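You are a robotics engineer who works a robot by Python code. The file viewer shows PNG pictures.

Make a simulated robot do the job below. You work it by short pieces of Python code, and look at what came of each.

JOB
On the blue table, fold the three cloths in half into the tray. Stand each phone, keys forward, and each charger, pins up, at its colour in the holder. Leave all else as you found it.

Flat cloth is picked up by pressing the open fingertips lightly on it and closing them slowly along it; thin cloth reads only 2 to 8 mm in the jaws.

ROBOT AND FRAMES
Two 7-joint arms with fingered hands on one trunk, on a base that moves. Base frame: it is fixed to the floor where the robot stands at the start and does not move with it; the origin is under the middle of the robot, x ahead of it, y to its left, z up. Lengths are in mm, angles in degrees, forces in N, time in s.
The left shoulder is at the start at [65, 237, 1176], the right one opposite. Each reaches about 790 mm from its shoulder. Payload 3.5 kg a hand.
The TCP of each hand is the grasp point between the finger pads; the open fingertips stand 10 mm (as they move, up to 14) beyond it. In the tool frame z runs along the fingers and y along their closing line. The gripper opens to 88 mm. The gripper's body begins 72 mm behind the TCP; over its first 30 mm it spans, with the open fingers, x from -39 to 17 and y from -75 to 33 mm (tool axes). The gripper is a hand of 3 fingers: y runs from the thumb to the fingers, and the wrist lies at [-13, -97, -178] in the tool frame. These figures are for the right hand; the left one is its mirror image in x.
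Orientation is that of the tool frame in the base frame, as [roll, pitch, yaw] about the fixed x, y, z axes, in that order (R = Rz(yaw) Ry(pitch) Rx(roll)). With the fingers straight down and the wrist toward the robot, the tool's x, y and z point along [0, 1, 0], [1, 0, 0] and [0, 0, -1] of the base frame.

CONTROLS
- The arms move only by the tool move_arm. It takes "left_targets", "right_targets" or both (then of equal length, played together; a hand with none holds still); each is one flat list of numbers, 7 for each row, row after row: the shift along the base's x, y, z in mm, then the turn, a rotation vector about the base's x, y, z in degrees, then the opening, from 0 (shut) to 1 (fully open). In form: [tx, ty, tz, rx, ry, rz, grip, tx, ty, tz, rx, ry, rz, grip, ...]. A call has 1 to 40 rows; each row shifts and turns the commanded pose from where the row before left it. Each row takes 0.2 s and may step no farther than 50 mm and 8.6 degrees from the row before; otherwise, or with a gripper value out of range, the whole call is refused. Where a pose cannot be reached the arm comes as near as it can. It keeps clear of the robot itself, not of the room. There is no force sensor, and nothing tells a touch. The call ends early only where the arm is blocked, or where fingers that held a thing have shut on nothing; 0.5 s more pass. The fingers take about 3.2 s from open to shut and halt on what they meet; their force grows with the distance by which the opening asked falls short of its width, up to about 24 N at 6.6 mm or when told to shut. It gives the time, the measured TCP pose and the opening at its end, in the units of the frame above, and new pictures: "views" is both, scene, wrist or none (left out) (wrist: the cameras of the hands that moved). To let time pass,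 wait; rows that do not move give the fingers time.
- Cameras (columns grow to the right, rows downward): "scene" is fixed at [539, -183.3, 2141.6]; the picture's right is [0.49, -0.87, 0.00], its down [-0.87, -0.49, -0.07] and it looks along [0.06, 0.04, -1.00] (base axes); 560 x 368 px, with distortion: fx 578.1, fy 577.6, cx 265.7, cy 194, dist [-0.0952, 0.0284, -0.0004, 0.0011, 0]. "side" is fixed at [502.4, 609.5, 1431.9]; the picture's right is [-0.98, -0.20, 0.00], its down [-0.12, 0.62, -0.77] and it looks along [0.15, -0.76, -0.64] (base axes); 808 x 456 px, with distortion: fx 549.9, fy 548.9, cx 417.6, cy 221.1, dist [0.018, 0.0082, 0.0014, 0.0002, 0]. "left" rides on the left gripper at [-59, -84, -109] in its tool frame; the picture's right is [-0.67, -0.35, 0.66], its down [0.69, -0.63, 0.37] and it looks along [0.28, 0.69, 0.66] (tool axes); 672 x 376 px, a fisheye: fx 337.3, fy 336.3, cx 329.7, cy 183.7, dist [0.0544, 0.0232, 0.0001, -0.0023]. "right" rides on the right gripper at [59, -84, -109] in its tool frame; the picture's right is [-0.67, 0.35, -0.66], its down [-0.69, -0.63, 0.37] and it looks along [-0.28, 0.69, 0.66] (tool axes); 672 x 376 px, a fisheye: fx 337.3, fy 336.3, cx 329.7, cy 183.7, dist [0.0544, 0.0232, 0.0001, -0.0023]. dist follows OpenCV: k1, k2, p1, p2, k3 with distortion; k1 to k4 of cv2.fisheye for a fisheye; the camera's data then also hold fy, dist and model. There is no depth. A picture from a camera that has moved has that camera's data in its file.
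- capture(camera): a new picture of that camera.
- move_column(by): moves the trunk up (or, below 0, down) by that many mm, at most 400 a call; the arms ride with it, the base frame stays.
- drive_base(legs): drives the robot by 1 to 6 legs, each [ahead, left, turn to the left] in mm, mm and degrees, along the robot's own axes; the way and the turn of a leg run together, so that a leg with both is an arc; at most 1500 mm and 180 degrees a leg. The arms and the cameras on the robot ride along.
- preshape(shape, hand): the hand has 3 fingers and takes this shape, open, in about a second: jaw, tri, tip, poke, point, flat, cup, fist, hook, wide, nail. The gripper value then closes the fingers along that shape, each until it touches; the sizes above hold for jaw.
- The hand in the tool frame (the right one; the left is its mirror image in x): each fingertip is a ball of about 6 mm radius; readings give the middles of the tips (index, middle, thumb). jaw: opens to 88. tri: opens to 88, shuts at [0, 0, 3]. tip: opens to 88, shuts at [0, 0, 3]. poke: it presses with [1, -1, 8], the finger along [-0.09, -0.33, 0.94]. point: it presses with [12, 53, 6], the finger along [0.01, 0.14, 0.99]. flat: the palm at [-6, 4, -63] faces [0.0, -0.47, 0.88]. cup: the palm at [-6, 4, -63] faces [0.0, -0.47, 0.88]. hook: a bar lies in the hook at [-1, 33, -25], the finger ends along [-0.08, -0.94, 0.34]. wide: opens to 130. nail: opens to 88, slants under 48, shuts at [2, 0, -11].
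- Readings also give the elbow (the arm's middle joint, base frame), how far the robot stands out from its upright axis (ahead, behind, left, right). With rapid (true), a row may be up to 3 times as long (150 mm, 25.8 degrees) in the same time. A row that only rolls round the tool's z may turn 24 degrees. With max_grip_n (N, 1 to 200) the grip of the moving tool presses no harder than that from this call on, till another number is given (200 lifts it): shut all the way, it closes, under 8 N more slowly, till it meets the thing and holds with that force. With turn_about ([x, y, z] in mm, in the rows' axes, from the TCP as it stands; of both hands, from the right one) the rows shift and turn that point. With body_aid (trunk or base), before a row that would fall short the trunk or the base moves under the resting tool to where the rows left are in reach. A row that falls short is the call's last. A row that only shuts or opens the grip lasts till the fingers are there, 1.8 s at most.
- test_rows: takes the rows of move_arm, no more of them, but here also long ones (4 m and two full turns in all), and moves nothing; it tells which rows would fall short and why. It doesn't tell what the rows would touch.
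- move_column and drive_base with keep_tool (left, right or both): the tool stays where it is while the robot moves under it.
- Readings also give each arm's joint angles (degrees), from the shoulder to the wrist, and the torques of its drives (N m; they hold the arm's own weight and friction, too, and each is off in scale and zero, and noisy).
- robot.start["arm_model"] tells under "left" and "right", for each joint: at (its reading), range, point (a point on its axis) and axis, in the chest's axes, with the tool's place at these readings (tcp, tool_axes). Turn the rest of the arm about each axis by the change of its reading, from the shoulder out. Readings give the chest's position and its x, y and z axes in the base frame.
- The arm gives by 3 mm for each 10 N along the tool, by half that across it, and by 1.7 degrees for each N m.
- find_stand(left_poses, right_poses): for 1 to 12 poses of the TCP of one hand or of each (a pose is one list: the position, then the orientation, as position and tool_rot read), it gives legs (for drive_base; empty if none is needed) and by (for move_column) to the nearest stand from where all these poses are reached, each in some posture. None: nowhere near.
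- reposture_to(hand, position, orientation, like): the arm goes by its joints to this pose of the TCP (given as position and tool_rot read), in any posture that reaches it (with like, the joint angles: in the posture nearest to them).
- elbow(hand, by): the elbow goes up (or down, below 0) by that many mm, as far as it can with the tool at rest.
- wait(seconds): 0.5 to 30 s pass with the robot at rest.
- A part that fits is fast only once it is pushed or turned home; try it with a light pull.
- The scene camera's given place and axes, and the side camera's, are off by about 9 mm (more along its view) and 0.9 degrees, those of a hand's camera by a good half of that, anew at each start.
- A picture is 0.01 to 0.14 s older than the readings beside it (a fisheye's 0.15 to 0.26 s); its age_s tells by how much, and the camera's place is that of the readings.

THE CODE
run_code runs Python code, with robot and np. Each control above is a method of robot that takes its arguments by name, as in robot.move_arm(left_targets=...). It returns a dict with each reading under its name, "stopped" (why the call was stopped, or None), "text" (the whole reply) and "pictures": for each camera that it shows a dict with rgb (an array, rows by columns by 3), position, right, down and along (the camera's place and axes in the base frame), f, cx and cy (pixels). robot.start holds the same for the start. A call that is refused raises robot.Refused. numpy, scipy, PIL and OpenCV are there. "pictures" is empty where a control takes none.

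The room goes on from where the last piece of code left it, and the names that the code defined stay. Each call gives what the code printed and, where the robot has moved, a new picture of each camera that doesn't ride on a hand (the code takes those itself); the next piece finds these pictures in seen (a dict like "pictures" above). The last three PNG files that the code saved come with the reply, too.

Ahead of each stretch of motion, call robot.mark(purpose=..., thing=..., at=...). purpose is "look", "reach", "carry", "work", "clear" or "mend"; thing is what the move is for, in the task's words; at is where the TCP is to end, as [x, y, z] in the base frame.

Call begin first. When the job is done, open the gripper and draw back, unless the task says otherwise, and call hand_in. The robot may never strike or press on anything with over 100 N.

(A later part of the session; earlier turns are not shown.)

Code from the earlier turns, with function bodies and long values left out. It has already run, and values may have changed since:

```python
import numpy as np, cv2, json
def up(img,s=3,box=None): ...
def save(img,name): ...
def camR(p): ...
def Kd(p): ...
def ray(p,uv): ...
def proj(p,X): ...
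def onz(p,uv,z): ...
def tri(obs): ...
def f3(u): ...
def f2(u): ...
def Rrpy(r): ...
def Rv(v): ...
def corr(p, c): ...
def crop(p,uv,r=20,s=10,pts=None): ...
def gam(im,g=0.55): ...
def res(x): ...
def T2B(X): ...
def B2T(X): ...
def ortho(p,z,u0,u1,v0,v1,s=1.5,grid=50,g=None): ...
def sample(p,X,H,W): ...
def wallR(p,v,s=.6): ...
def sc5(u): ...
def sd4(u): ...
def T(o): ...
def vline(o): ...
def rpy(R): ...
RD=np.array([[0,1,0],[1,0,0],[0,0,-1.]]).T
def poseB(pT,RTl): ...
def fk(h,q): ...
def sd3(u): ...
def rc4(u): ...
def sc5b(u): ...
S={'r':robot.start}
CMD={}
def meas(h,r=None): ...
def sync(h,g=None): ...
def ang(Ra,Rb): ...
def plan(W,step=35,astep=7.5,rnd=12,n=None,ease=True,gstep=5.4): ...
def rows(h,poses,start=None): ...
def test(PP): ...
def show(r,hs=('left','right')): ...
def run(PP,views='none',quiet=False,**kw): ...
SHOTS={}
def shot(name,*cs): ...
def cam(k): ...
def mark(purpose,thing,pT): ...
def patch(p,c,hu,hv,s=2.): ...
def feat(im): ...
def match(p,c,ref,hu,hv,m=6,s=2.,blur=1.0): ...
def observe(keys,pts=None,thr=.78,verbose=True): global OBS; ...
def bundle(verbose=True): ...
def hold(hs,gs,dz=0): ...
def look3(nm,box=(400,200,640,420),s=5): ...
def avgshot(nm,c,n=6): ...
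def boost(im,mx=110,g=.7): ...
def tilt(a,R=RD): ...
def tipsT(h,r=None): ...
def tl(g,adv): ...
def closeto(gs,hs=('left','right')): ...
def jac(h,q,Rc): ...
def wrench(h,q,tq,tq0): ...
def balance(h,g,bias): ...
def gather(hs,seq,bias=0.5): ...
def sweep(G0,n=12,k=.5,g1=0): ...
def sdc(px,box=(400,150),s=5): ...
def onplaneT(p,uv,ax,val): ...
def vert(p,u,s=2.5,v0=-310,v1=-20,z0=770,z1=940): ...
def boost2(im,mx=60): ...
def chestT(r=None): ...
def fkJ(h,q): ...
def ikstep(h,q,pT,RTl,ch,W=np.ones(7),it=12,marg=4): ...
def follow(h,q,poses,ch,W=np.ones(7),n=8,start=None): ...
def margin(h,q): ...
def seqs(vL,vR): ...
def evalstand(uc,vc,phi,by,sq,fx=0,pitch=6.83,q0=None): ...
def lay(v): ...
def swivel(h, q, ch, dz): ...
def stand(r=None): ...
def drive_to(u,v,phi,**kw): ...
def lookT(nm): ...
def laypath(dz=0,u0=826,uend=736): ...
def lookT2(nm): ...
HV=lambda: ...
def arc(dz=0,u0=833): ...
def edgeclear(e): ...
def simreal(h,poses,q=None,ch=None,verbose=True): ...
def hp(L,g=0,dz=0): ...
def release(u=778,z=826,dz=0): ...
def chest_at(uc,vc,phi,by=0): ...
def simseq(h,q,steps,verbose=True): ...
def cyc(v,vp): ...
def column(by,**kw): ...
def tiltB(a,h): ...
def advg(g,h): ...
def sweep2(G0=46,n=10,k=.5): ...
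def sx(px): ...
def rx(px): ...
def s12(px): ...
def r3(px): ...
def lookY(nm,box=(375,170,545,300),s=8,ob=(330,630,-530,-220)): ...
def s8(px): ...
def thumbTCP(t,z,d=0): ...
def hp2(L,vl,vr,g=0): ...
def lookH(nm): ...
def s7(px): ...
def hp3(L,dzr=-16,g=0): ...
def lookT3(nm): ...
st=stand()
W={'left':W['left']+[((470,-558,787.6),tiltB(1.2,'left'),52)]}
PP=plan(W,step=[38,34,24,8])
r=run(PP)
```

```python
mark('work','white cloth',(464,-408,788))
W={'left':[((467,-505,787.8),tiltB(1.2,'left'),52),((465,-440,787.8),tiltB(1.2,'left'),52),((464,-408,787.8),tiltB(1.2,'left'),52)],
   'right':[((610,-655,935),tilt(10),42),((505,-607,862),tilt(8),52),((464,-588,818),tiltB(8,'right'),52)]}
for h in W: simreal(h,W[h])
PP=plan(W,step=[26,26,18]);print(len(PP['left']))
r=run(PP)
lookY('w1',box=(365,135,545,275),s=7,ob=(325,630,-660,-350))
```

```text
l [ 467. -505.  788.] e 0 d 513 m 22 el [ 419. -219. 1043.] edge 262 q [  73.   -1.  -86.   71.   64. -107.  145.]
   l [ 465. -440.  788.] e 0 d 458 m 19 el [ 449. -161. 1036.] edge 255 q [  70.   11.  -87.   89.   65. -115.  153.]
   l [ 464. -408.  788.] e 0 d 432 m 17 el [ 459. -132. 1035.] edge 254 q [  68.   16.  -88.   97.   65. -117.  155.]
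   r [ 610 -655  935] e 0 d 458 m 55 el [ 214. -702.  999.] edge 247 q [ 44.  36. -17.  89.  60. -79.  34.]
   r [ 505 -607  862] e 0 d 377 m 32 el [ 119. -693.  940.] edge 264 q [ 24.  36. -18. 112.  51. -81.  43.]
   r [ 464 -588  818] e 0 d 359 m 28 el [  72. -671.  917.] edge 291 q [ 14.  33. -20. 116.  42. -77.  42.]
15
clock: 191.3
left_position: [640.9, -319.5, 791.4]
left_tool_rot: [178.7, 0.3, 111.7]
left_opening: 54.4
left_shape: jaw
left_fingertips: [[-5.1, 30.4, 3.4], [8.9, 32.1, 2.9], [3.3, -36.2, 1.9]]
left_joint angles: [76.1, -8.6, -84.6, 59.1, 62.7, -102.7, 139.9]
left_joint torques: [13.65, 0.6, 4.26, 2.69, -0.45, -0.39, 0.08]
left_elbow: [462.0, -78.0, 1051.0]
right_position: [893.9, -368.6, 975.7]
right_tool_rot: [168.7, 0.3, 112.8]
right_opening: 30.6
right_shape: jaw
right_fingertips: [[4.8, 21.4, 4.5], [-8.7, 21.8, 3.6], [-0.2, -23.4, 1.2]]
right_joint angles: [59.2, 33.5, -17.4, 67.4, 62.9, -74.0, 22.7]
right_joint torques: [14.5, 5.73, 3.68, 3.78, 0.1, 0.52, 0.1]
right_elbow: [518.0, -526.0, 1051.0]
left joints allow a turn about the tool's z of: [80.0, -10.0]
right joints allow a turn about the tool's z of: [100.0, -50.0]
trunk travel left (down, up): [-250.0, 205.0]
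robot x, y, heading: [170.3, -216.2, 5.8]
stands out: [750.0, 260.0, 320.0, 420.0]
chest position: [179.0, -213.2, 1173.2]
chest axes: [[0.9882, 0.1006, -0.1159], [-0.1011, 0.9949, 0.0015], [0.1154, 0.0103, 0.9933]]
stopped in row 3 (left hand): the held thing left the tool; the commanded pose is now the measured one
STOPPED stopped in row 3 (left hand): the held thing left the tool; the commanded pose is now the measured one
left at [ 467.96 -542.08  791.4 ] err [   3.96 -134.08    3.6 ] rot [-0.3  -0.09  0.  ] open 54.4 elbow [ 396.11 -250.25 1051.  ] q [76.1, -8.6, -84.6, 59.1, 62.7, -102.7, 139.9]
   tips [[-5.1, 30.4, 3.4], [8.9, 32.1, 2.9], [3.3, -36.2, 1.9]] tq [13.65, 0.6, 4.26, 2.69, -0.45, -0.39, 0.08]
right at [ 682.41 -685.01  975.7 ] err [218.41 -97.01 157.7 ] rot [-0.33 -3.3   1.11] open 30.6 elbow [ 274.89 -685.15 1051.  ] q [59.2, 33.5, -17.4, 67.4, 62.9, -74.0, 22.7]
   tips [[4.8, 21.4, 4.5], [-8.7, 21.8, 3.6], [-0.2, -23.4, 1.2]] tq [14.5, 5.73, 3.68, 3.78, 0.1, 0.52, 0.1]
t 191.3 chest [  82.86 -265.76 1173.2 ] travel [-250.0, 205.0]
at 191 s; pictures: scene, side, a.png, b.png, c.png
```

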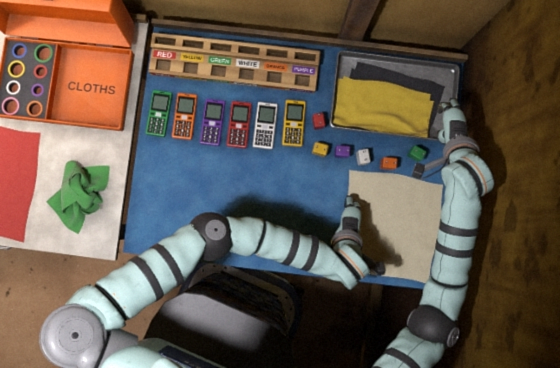

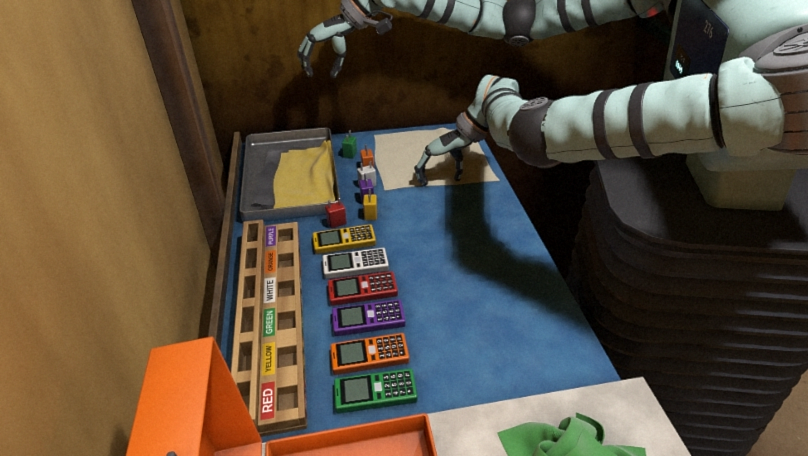

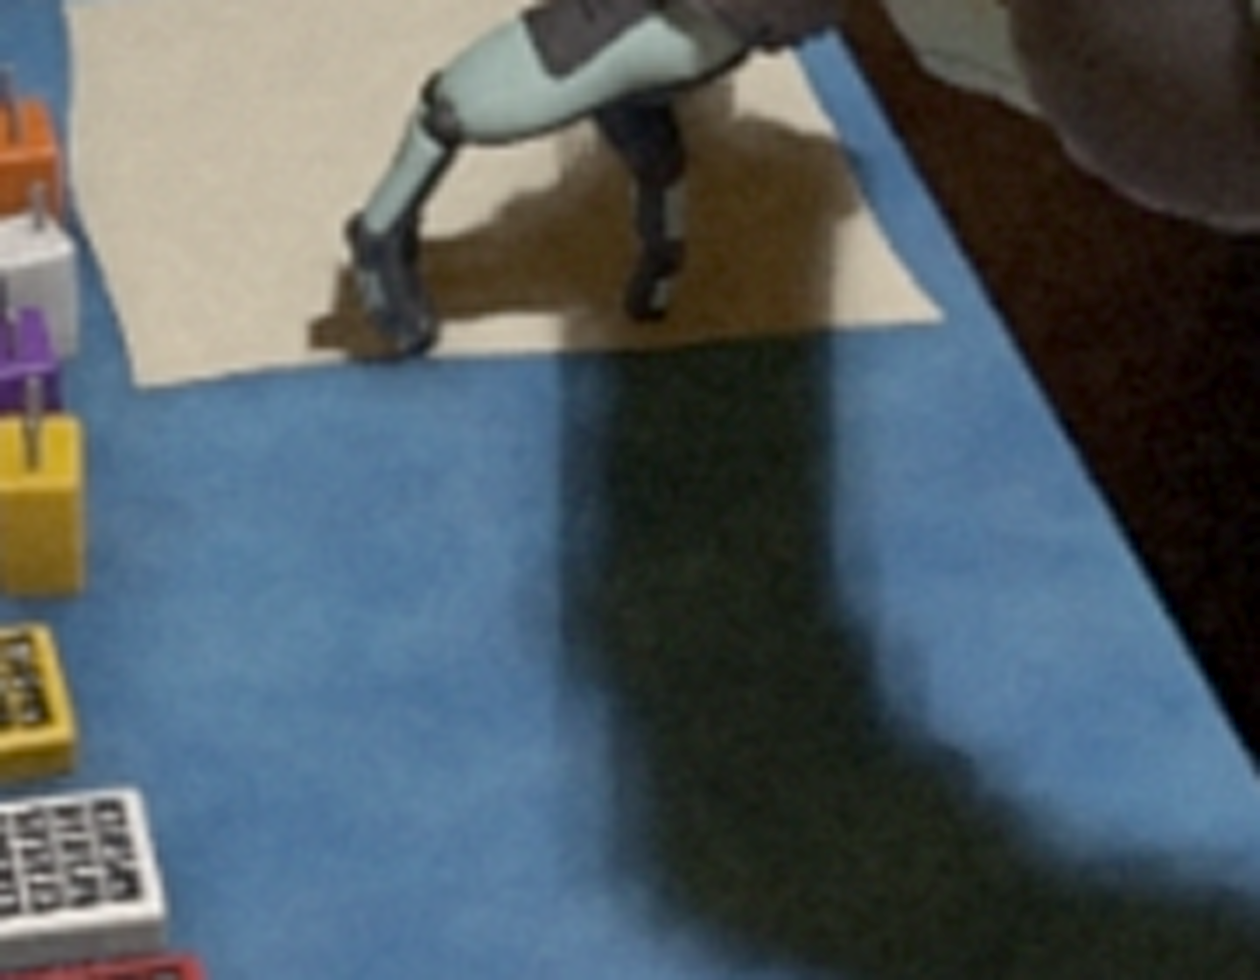

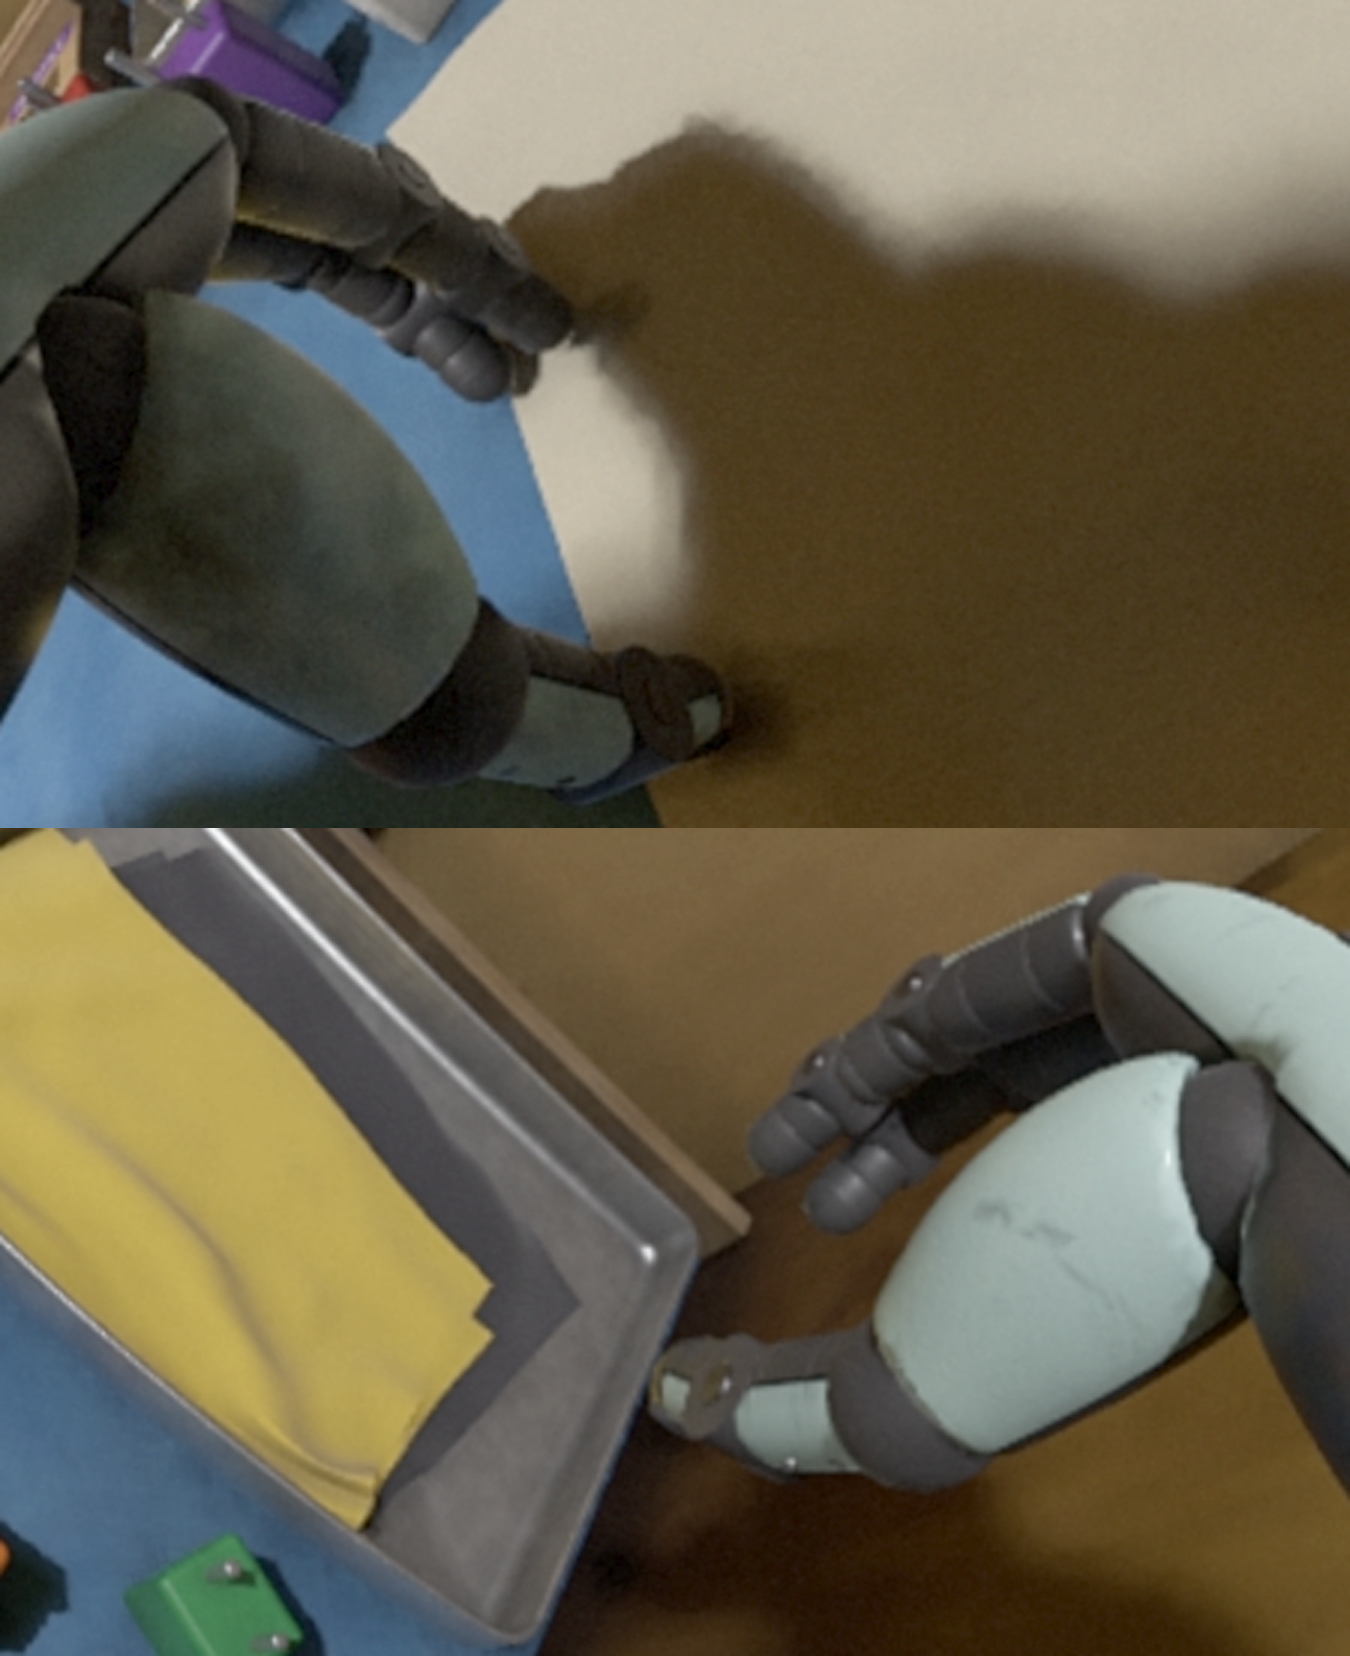

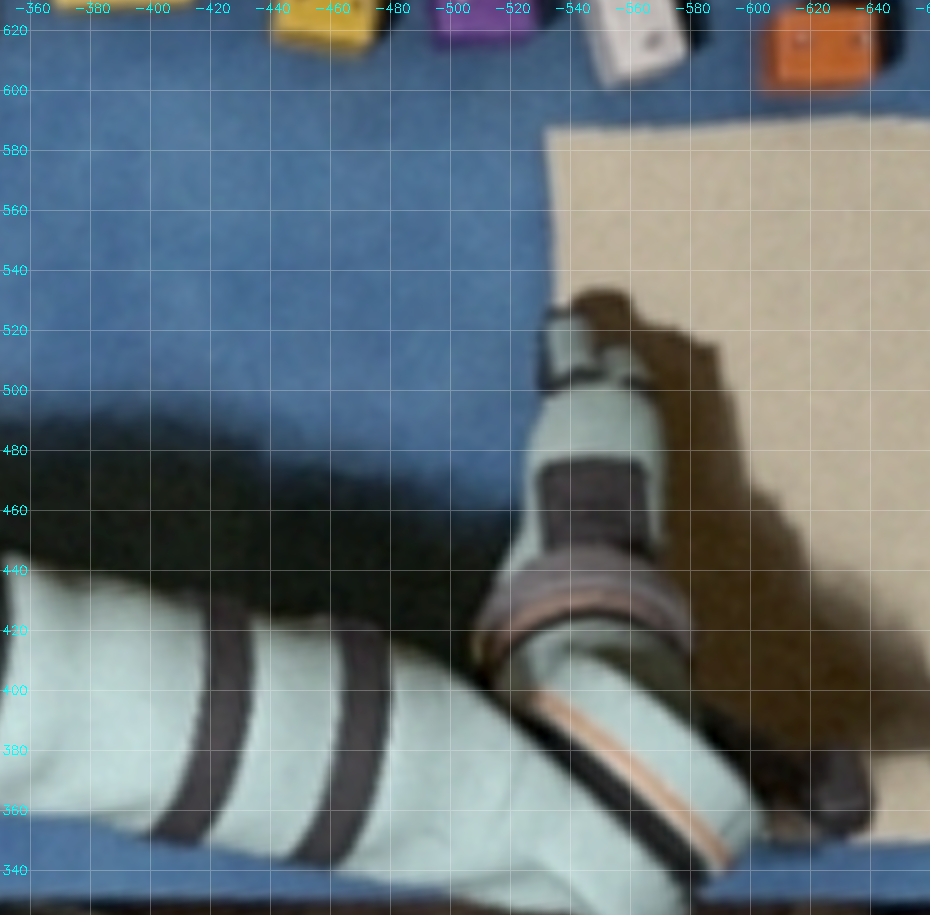

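```python
sync('left',56);sync('right',31)
p=CMD['left'][0].copy();B=tiltB(1.2,'left')
PP={'left':[(p+[1,-3,5],B,56),(p+[3,-11,5],B,56),((472,-556,791),B,56),((472,-556,787.8),B,56)],'right':[CMD['right']]*4}
old=dict(CMD)
for h in PP: CMD[h]=PP[h][-1]
W={'left':[((470,-512,787.8),B,56),((468,-448,787.8),B,56),((467,-413,787.8),B,56)],
   'right':[((605,-655,935),tilt(10),42),((505,-607,862),tilt(8),52),((464,-590,818),tiltB(8,'right'),52)]}
P2=plan(W,step=[22,26,18]);CMD.update(old)
for h in PP: PP[h]+=P2[h]
r=run(PP)
lookY('w2',box=(365,135,545,275),s=7,ob=(325,630,-660,-350))
```

```text
left at [ 466.87 -414.58  790.7 ] err [-0.13 -1.58  2.9 ] rot [-0.5   0.11  0.2 ] open 33.6 elbow [ 466.34 -141.96 1056.  ] q [73.1, 15.9, -91.6, 96.6, 67.4, -113.5, 157.6]
   tips [[-5.1, 22.3, 3.7], [9.1, 21.0, 3.2], [-6.0, -24.2, 1.5]] tq [10.56, 5.49, 1.91, 1.86, 0.88, -0.52, -0.23]
right at [ 463.68 -590.15  817.6 ] err [-0.32 -0.15 -0.4 ] rot [0.  0.1 0.1] open 50.8 elbow [  73.04 -683.1   926.  ] q [14.5, 36.0, -21.8, 116.7, 41.9, -75.6, 44.6]
   tips [[4.1, 31.7, 4.1], [-10.1, 31.9, 3.9], [-0.3, -32.4, 2.2]] tq [6.74, 3.9, 3.48, 4.42, -0.07, 0.49, 0.07]
t 196.1 chest [  80.91 -265.49 1173.9 ] travel [-250.0, 205.0]
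at 196 s; pictures: scene, side, a.png, b.png, c.png
```

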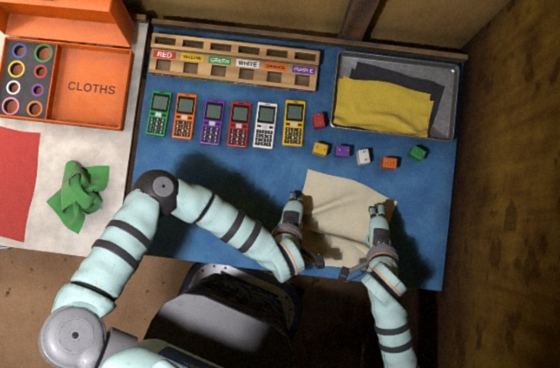

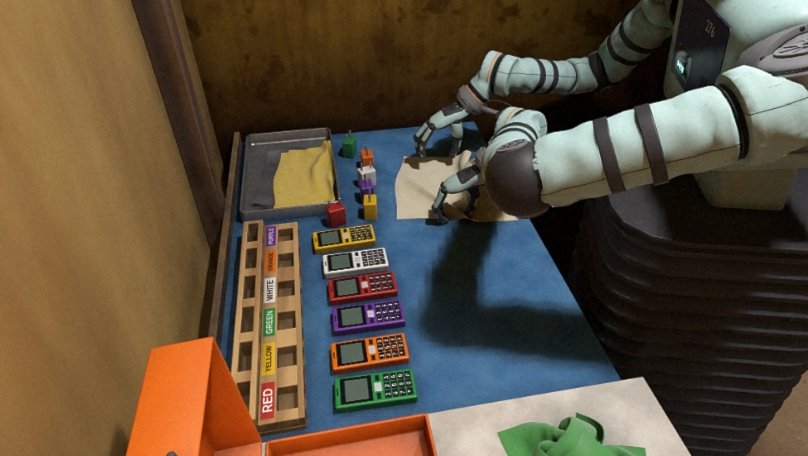

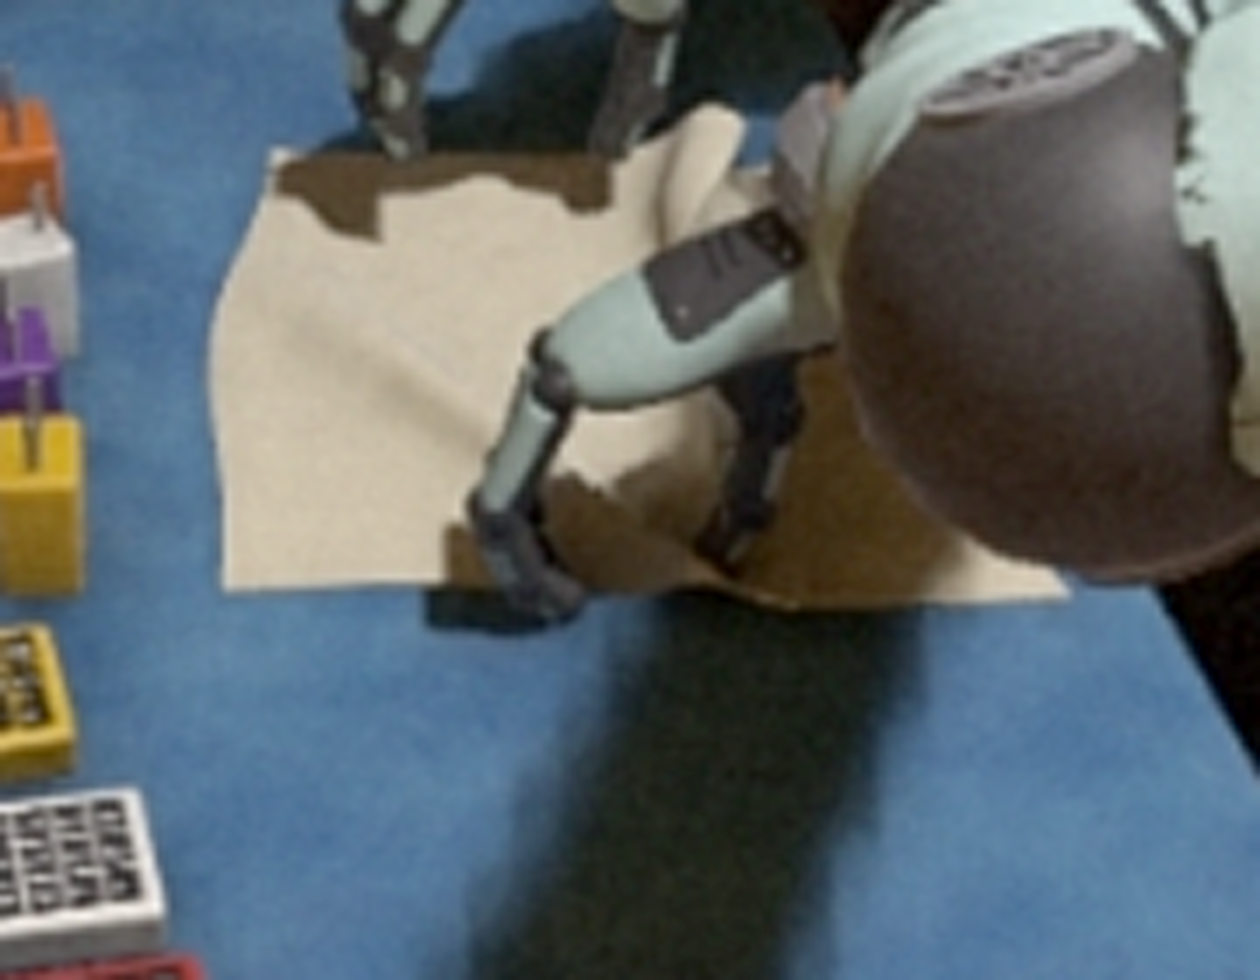

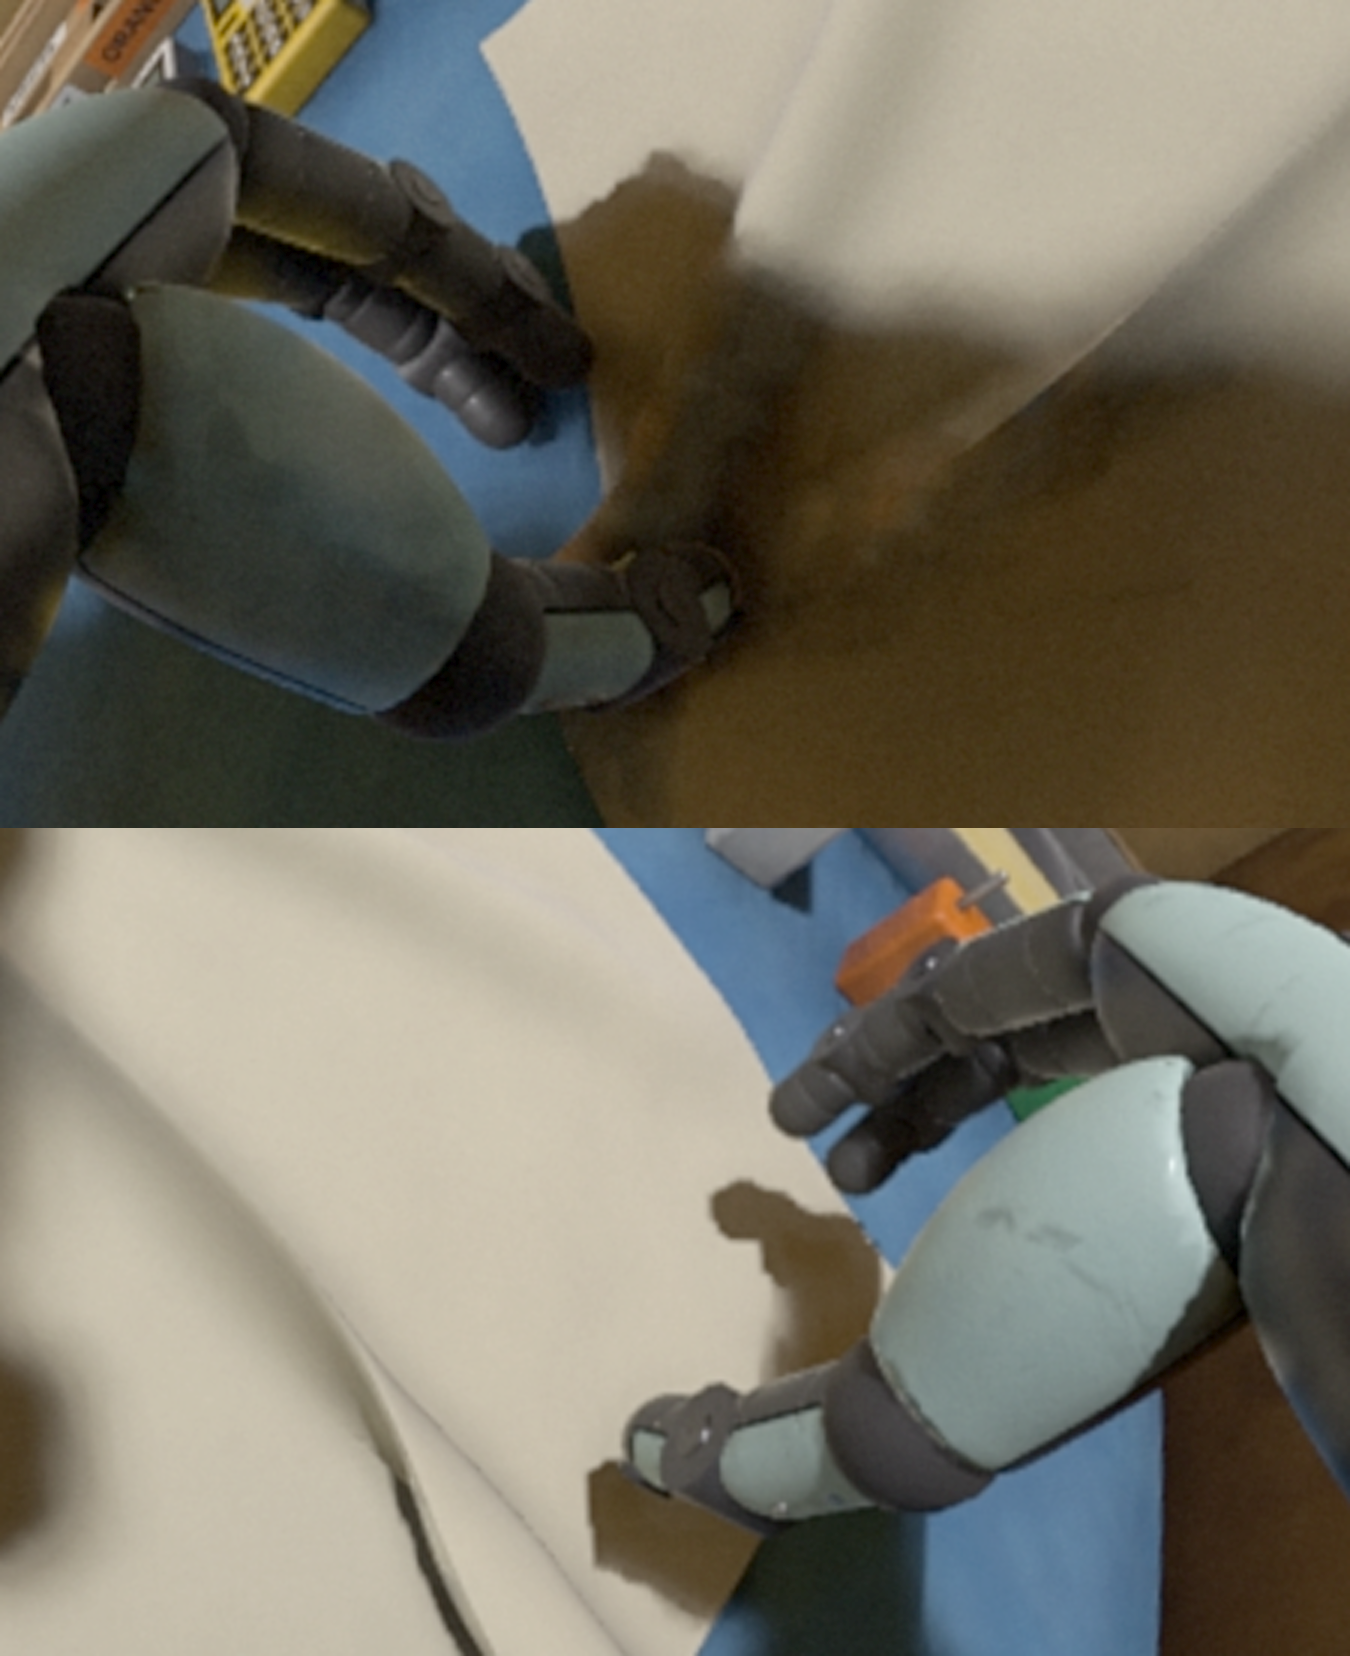

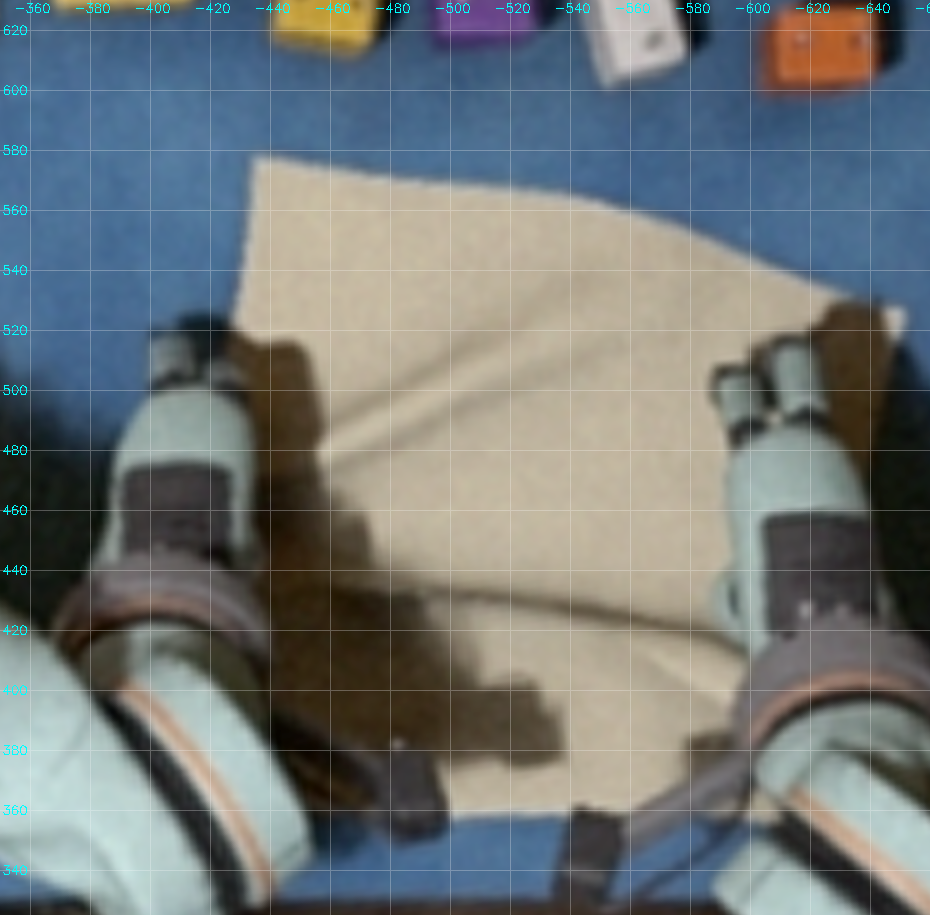

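```python
mark('mend','white cloth',(514,-599,792))
piv=np.array([442,-420.]);f0=np.array([490,-618.])
def arc(a): 
    d=Rv([0,0,a])[:2,:2]@(f0-piv)+piv;return np.array([d[0]-31.3,d[1]+2,0])
Rm=tiltB(-7,'right')
zc=787.6+32*np.sin(np.radians(7))+3.4-2.6
W={'right':[(arc(0)+[0,0,808],Rm,52),(arc(0)+[0,0,zc],Rm,52)]}
PP=plan(W,step=[14,7])
for a in (1.2,3.5,6.5,9.5,12.5,15,16.5): PP['right'].append((arc(a)+[0,0,zc],Rm,52))
simreal('right',[PP['right'][4],PP['right'][-1]]);print(len(PP['right']),PP['right'][-1][0])
r=run(PP)
lookY('w3',box=(365,135,545,275),s=7,ob=(325,630,-680,-370))
```

```text
r [ 459. -616.  795.] e 0 d 398 m 38 el [ 110. -706.  950.] edge 278 q [ 23.  40. -25. 106.  58. -87.  47.]
   r [ 513. -594.  792.] e 0 d 438 m 49 el [ 163. -684.  950.] edge 237 q [ 32.  33. -28.  95.  56. -86.  46.]
13 [ 512.96 -594.21  792.3 ]
right at [ 512.3  -594.66  794.2 ] err [-0.66 -0.45  1.9 ] rot [-0.1 -0.2  0. ] open 52.6 elbow [ 161.36 -676.69  944.  ] q [30.8, 32.0, -26.1, 96.7, 55.4, -88.0, 45.6]
   tips [[5.0, 34.2, 3.5], [-8.4, 32.5, 3.1], [-0.3, -32.4, 2.2]] tq [8.58, 2.38, 2.53, 2.69, 0.07, 0.6, 0.08]
t 199.1 chest [  80.25 -265.   1173.9 ] travel [-250.0, 205.0]
at 199 s; pictures: scene, side, a.png, b.png, c.png
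```

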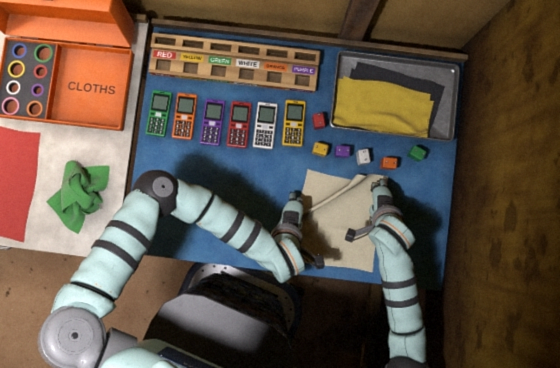

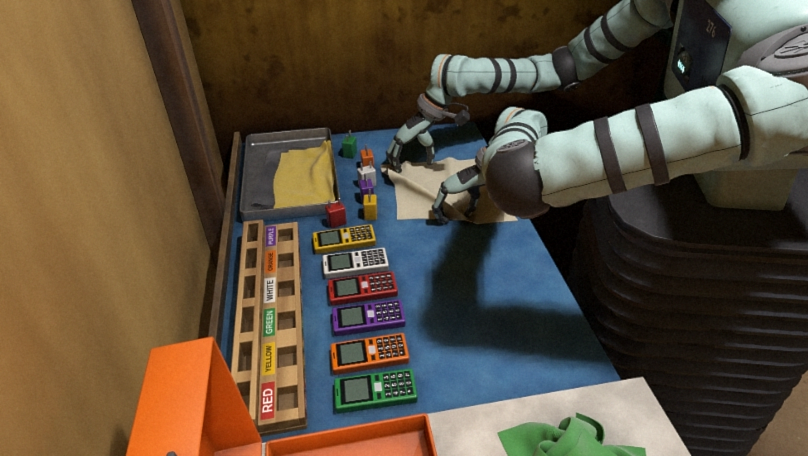

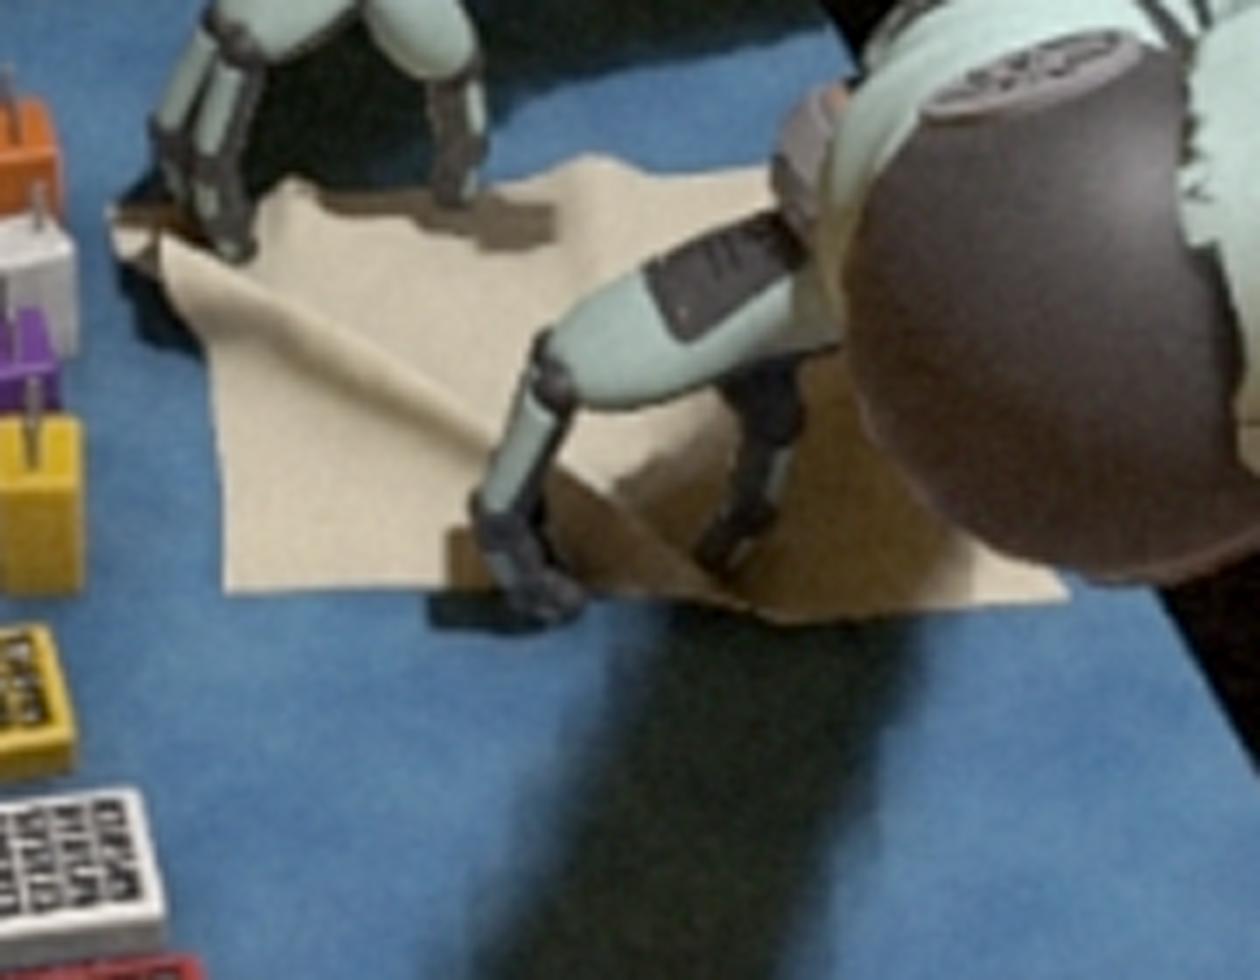

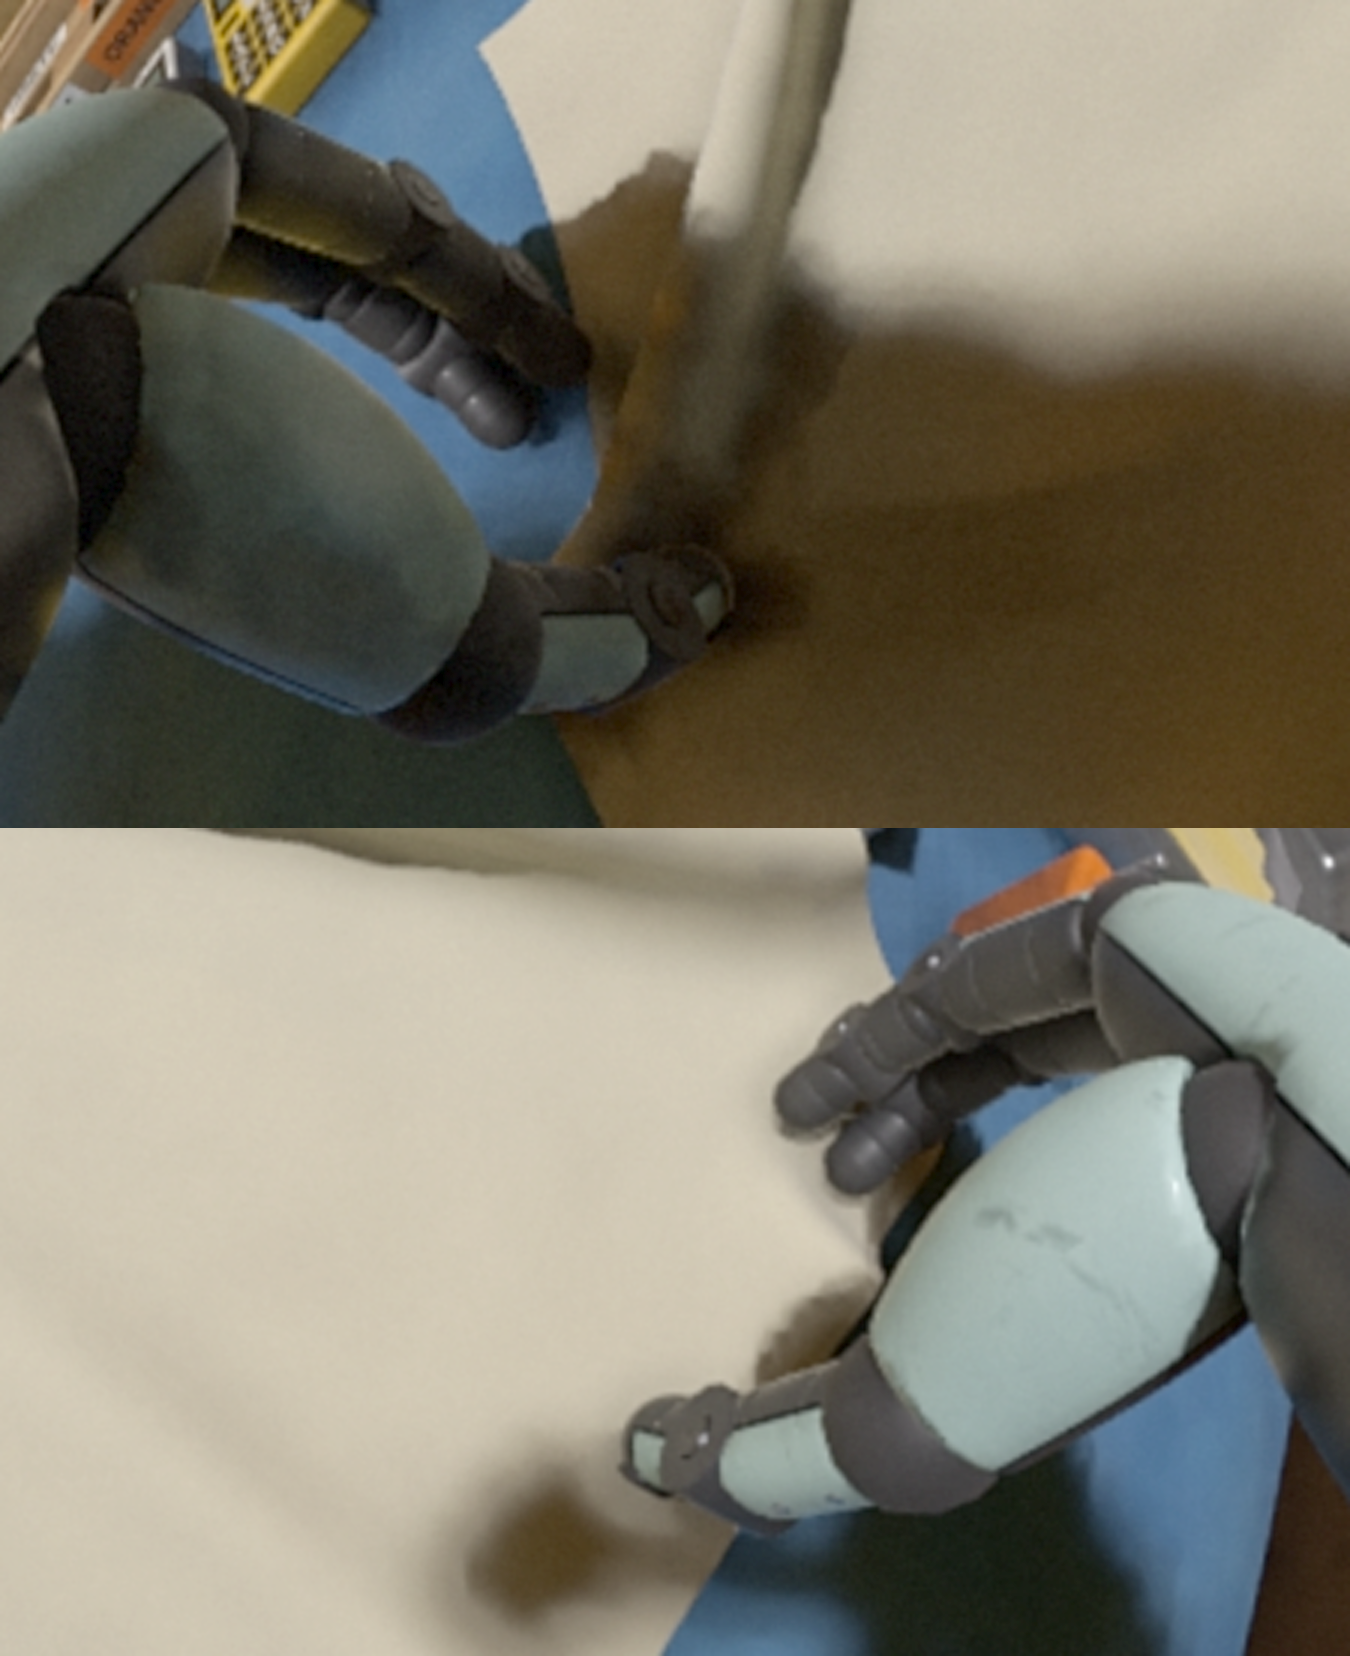

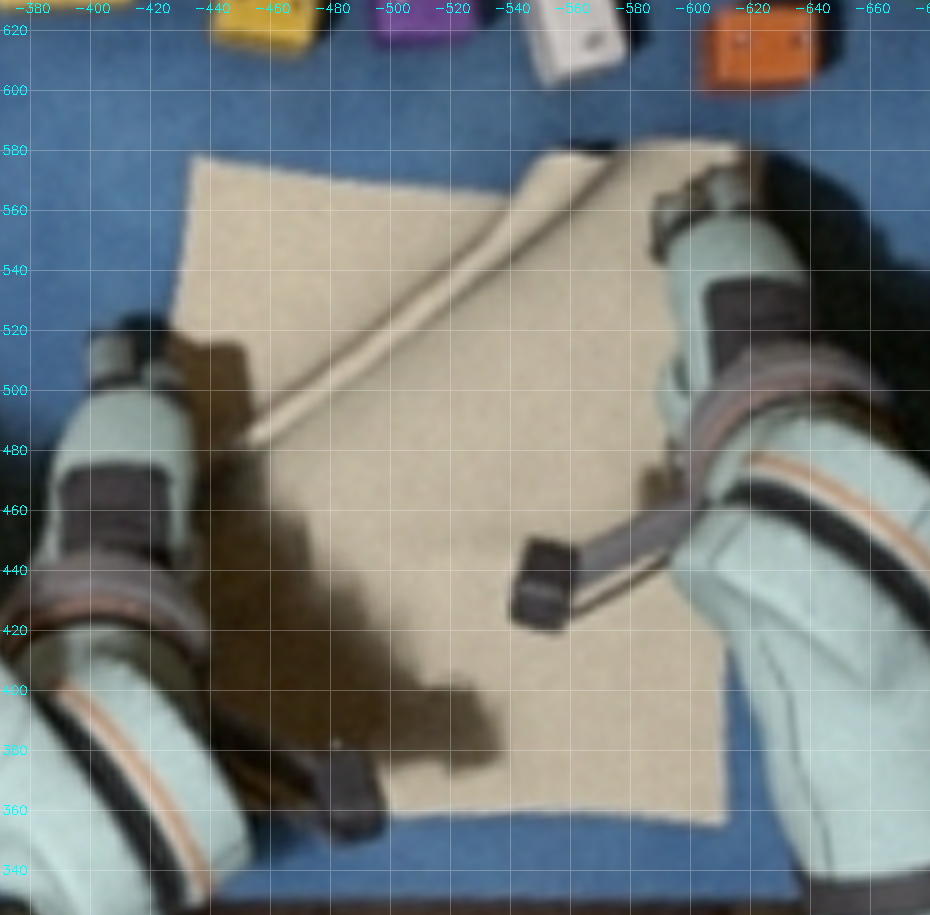

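```python
pl=CMD['left'][0].copy();pr=CMD['right'][0].copy();Rl=tiltB(-7,'left')
W={'left':[(pl+[0,0,10],tiltB(0,'left'),48),((490,-425,812),tiltB(-4,'left'),52),((521,-449,809),Rl,52),((522,-450,zc),Rl,52),((527,-432,zc),Rl,52),((534,-411,zc),Rl,52)],
   'right':[(pr+[7,0,0],Rm,52),(pr+[2,-4,18],tiltB(-3,'right'),52),((482,-602,815),tiltB(4,'right'),52),((479,-602,813),tiltB(8,'right'),52),((479,-598,812),tiltB(8,'right'),52),((479,-594,810),tiltB(8,'right'),52)]}
PP=plan(W,step=[6,20,20,7,9,9],gstep=0);print(len(PP['left']))
for h in W: simreal(h,W[h])
test(PP)
```

```text
14
   l [ 467. -413.  798.] e 0 d 434 m 16 el [ 467. -141. 1060.] edge 279 q [  74.   16.  -91.   97.   69. -113.  156.]
   l [ 490 -425  812] e 0 d 449 m 26 el [ 471. -141. 1070.] edge 289 q [  75.   17.  -86.   92.   72. -108.  146.]
   l [ 521 -449  809] e 0 d 487 m 37 el [ 465. -157. 1068.] edge 287 q [  75.   14.  -82.   80.   71. -100.  134.]
   l [ 522. -450.  792.] e 0 d 495 m 36 el [ 459. -160. 1059.] edge 278 q [ 74.  13. -83.  77.  69. -98. 133.]
   l [ 527. -432.  792.] e 0 d 484 m 39 el [ 466. -142. 1060.] edge 279 q [ 73.  16. -83.  81.  68. -98. 133.]
   l [ 534. -411.  792.] e 0 d 472 m 39 el [ 473. -122. 1062.] edge 281 q [ 72.  20. -84.  85.  68. -97. 133.]
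   r [ 520. -594.  792.] e 0 d 444 m 50 el [ 168. -674.  946.] edge 231 q [ 32.  31. -26.  94.  55. -87.  44.]
   r [ 515. -598.  810.] e 0 d 425 m 45 el [ 153. -681.  944.] edge 241 q [ 30.  33. -25.  99.  54. -86.  45.]
   r [ 482 -602  815] e 0 d 385 m 34 el [ 100. -687.  932.] edge 275 q [ 20.  36. -22. 110.  48. -79.  43.]
   r [ 479 -602  813] e 0 d 379 m 33 el [  84. -682.  926.] edge 286 q [ 17.  35. -21. 111.  43. -73.  41.]
   r [ 479 -598  812] e 0 d 378 m 32 el [  84. -679.  924.] edge 285 q [ 17.  34. -21. 112.  42. -73.  41.]
   r [ 479 -594  810] e 0 d 378 m 32 el [  84. -676.  922.] edge 283 q [ 16.  34. -21. 112.  41. -73.  41.]
TEST 14 rows: ['every row is in reach']
at 199 s; pictures: scene, side
```

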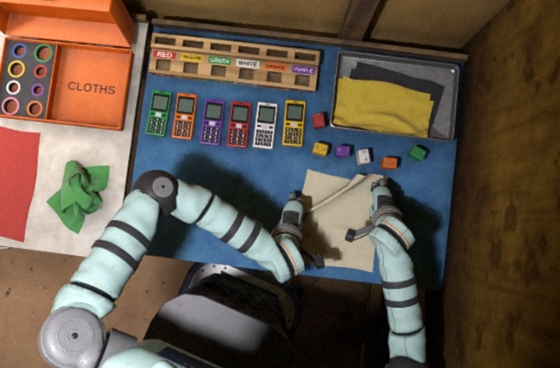

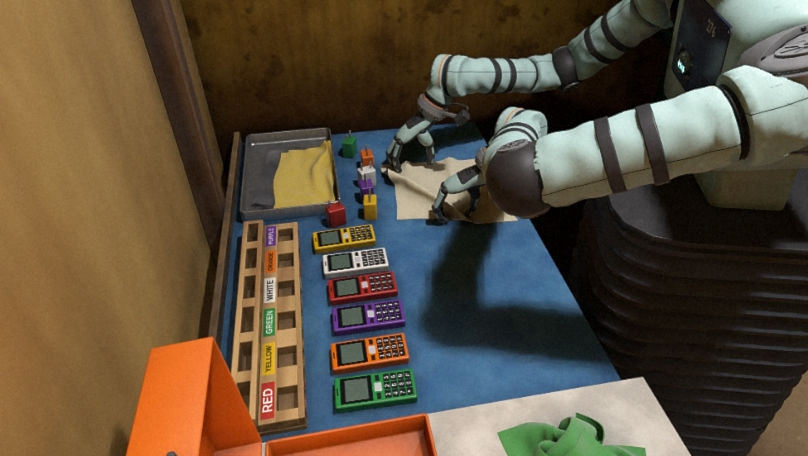

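```python
mark('mend','white cloth',(534,-411,792))
old=dict(CMD)
for h in PP: CMD[h]=PP[h][-1]
P2=plan({'left':[((531,-411,808),tiltB(-4,'left'),52),((479,-412,811),tiltB(8,'left'),52)],'right':[CMD['right']]*2},step=[12,22]);CMD.update(old)
for h in PP: PP[h]+=P2[h]
r=run(PP)
lookY('w4',box=(365,135,545,275),s=7,ob=(325,630,-660,-350))
```

```text
left at [ 479.62 -412.11  810.7 ] err [ 0.62 -0.11 -0.3 ] rot [-0.   0.  -0.2] open 51.2 elbow [ 468.34 -144.96 1062.  ] q [74.5, 15.9, -92.3, 98.8, 67.1, -121.3, 162.5]
   tips [[-5.0, 32.4, 2.5], [8.9, 32.3, 3.8], [-0.1, -32.2, 1.5]] tq [13.5, 3.1, 5.14, 2.28, -0.47, -0.34, 0.06]
right at [ 479.82 -593.54  809.8 ] err [ 0.82  0.46 -0.2 ] rot [0.  0.1 0.3] open 52.2 elbow [  85.66 -684.04  928.  ] q [16.9, 35.7, -22.8, 112.6, 41.6, -73.0, 43.3]
   tips [[5.0, 32.7, 3.3], [-8.4, 32.5, 3.1], [-0.3, -32.4, 2.2]] tq [7.3, 4.17, 3.55, 4.36, -0.08, 0.39, 0.06]
t 204.3 chest [  81.78 -264.98 1173.3 ] travel [-250.0, 205.0]
at 204 s; pictures: scene, side, a.png, b.png, c.png
```

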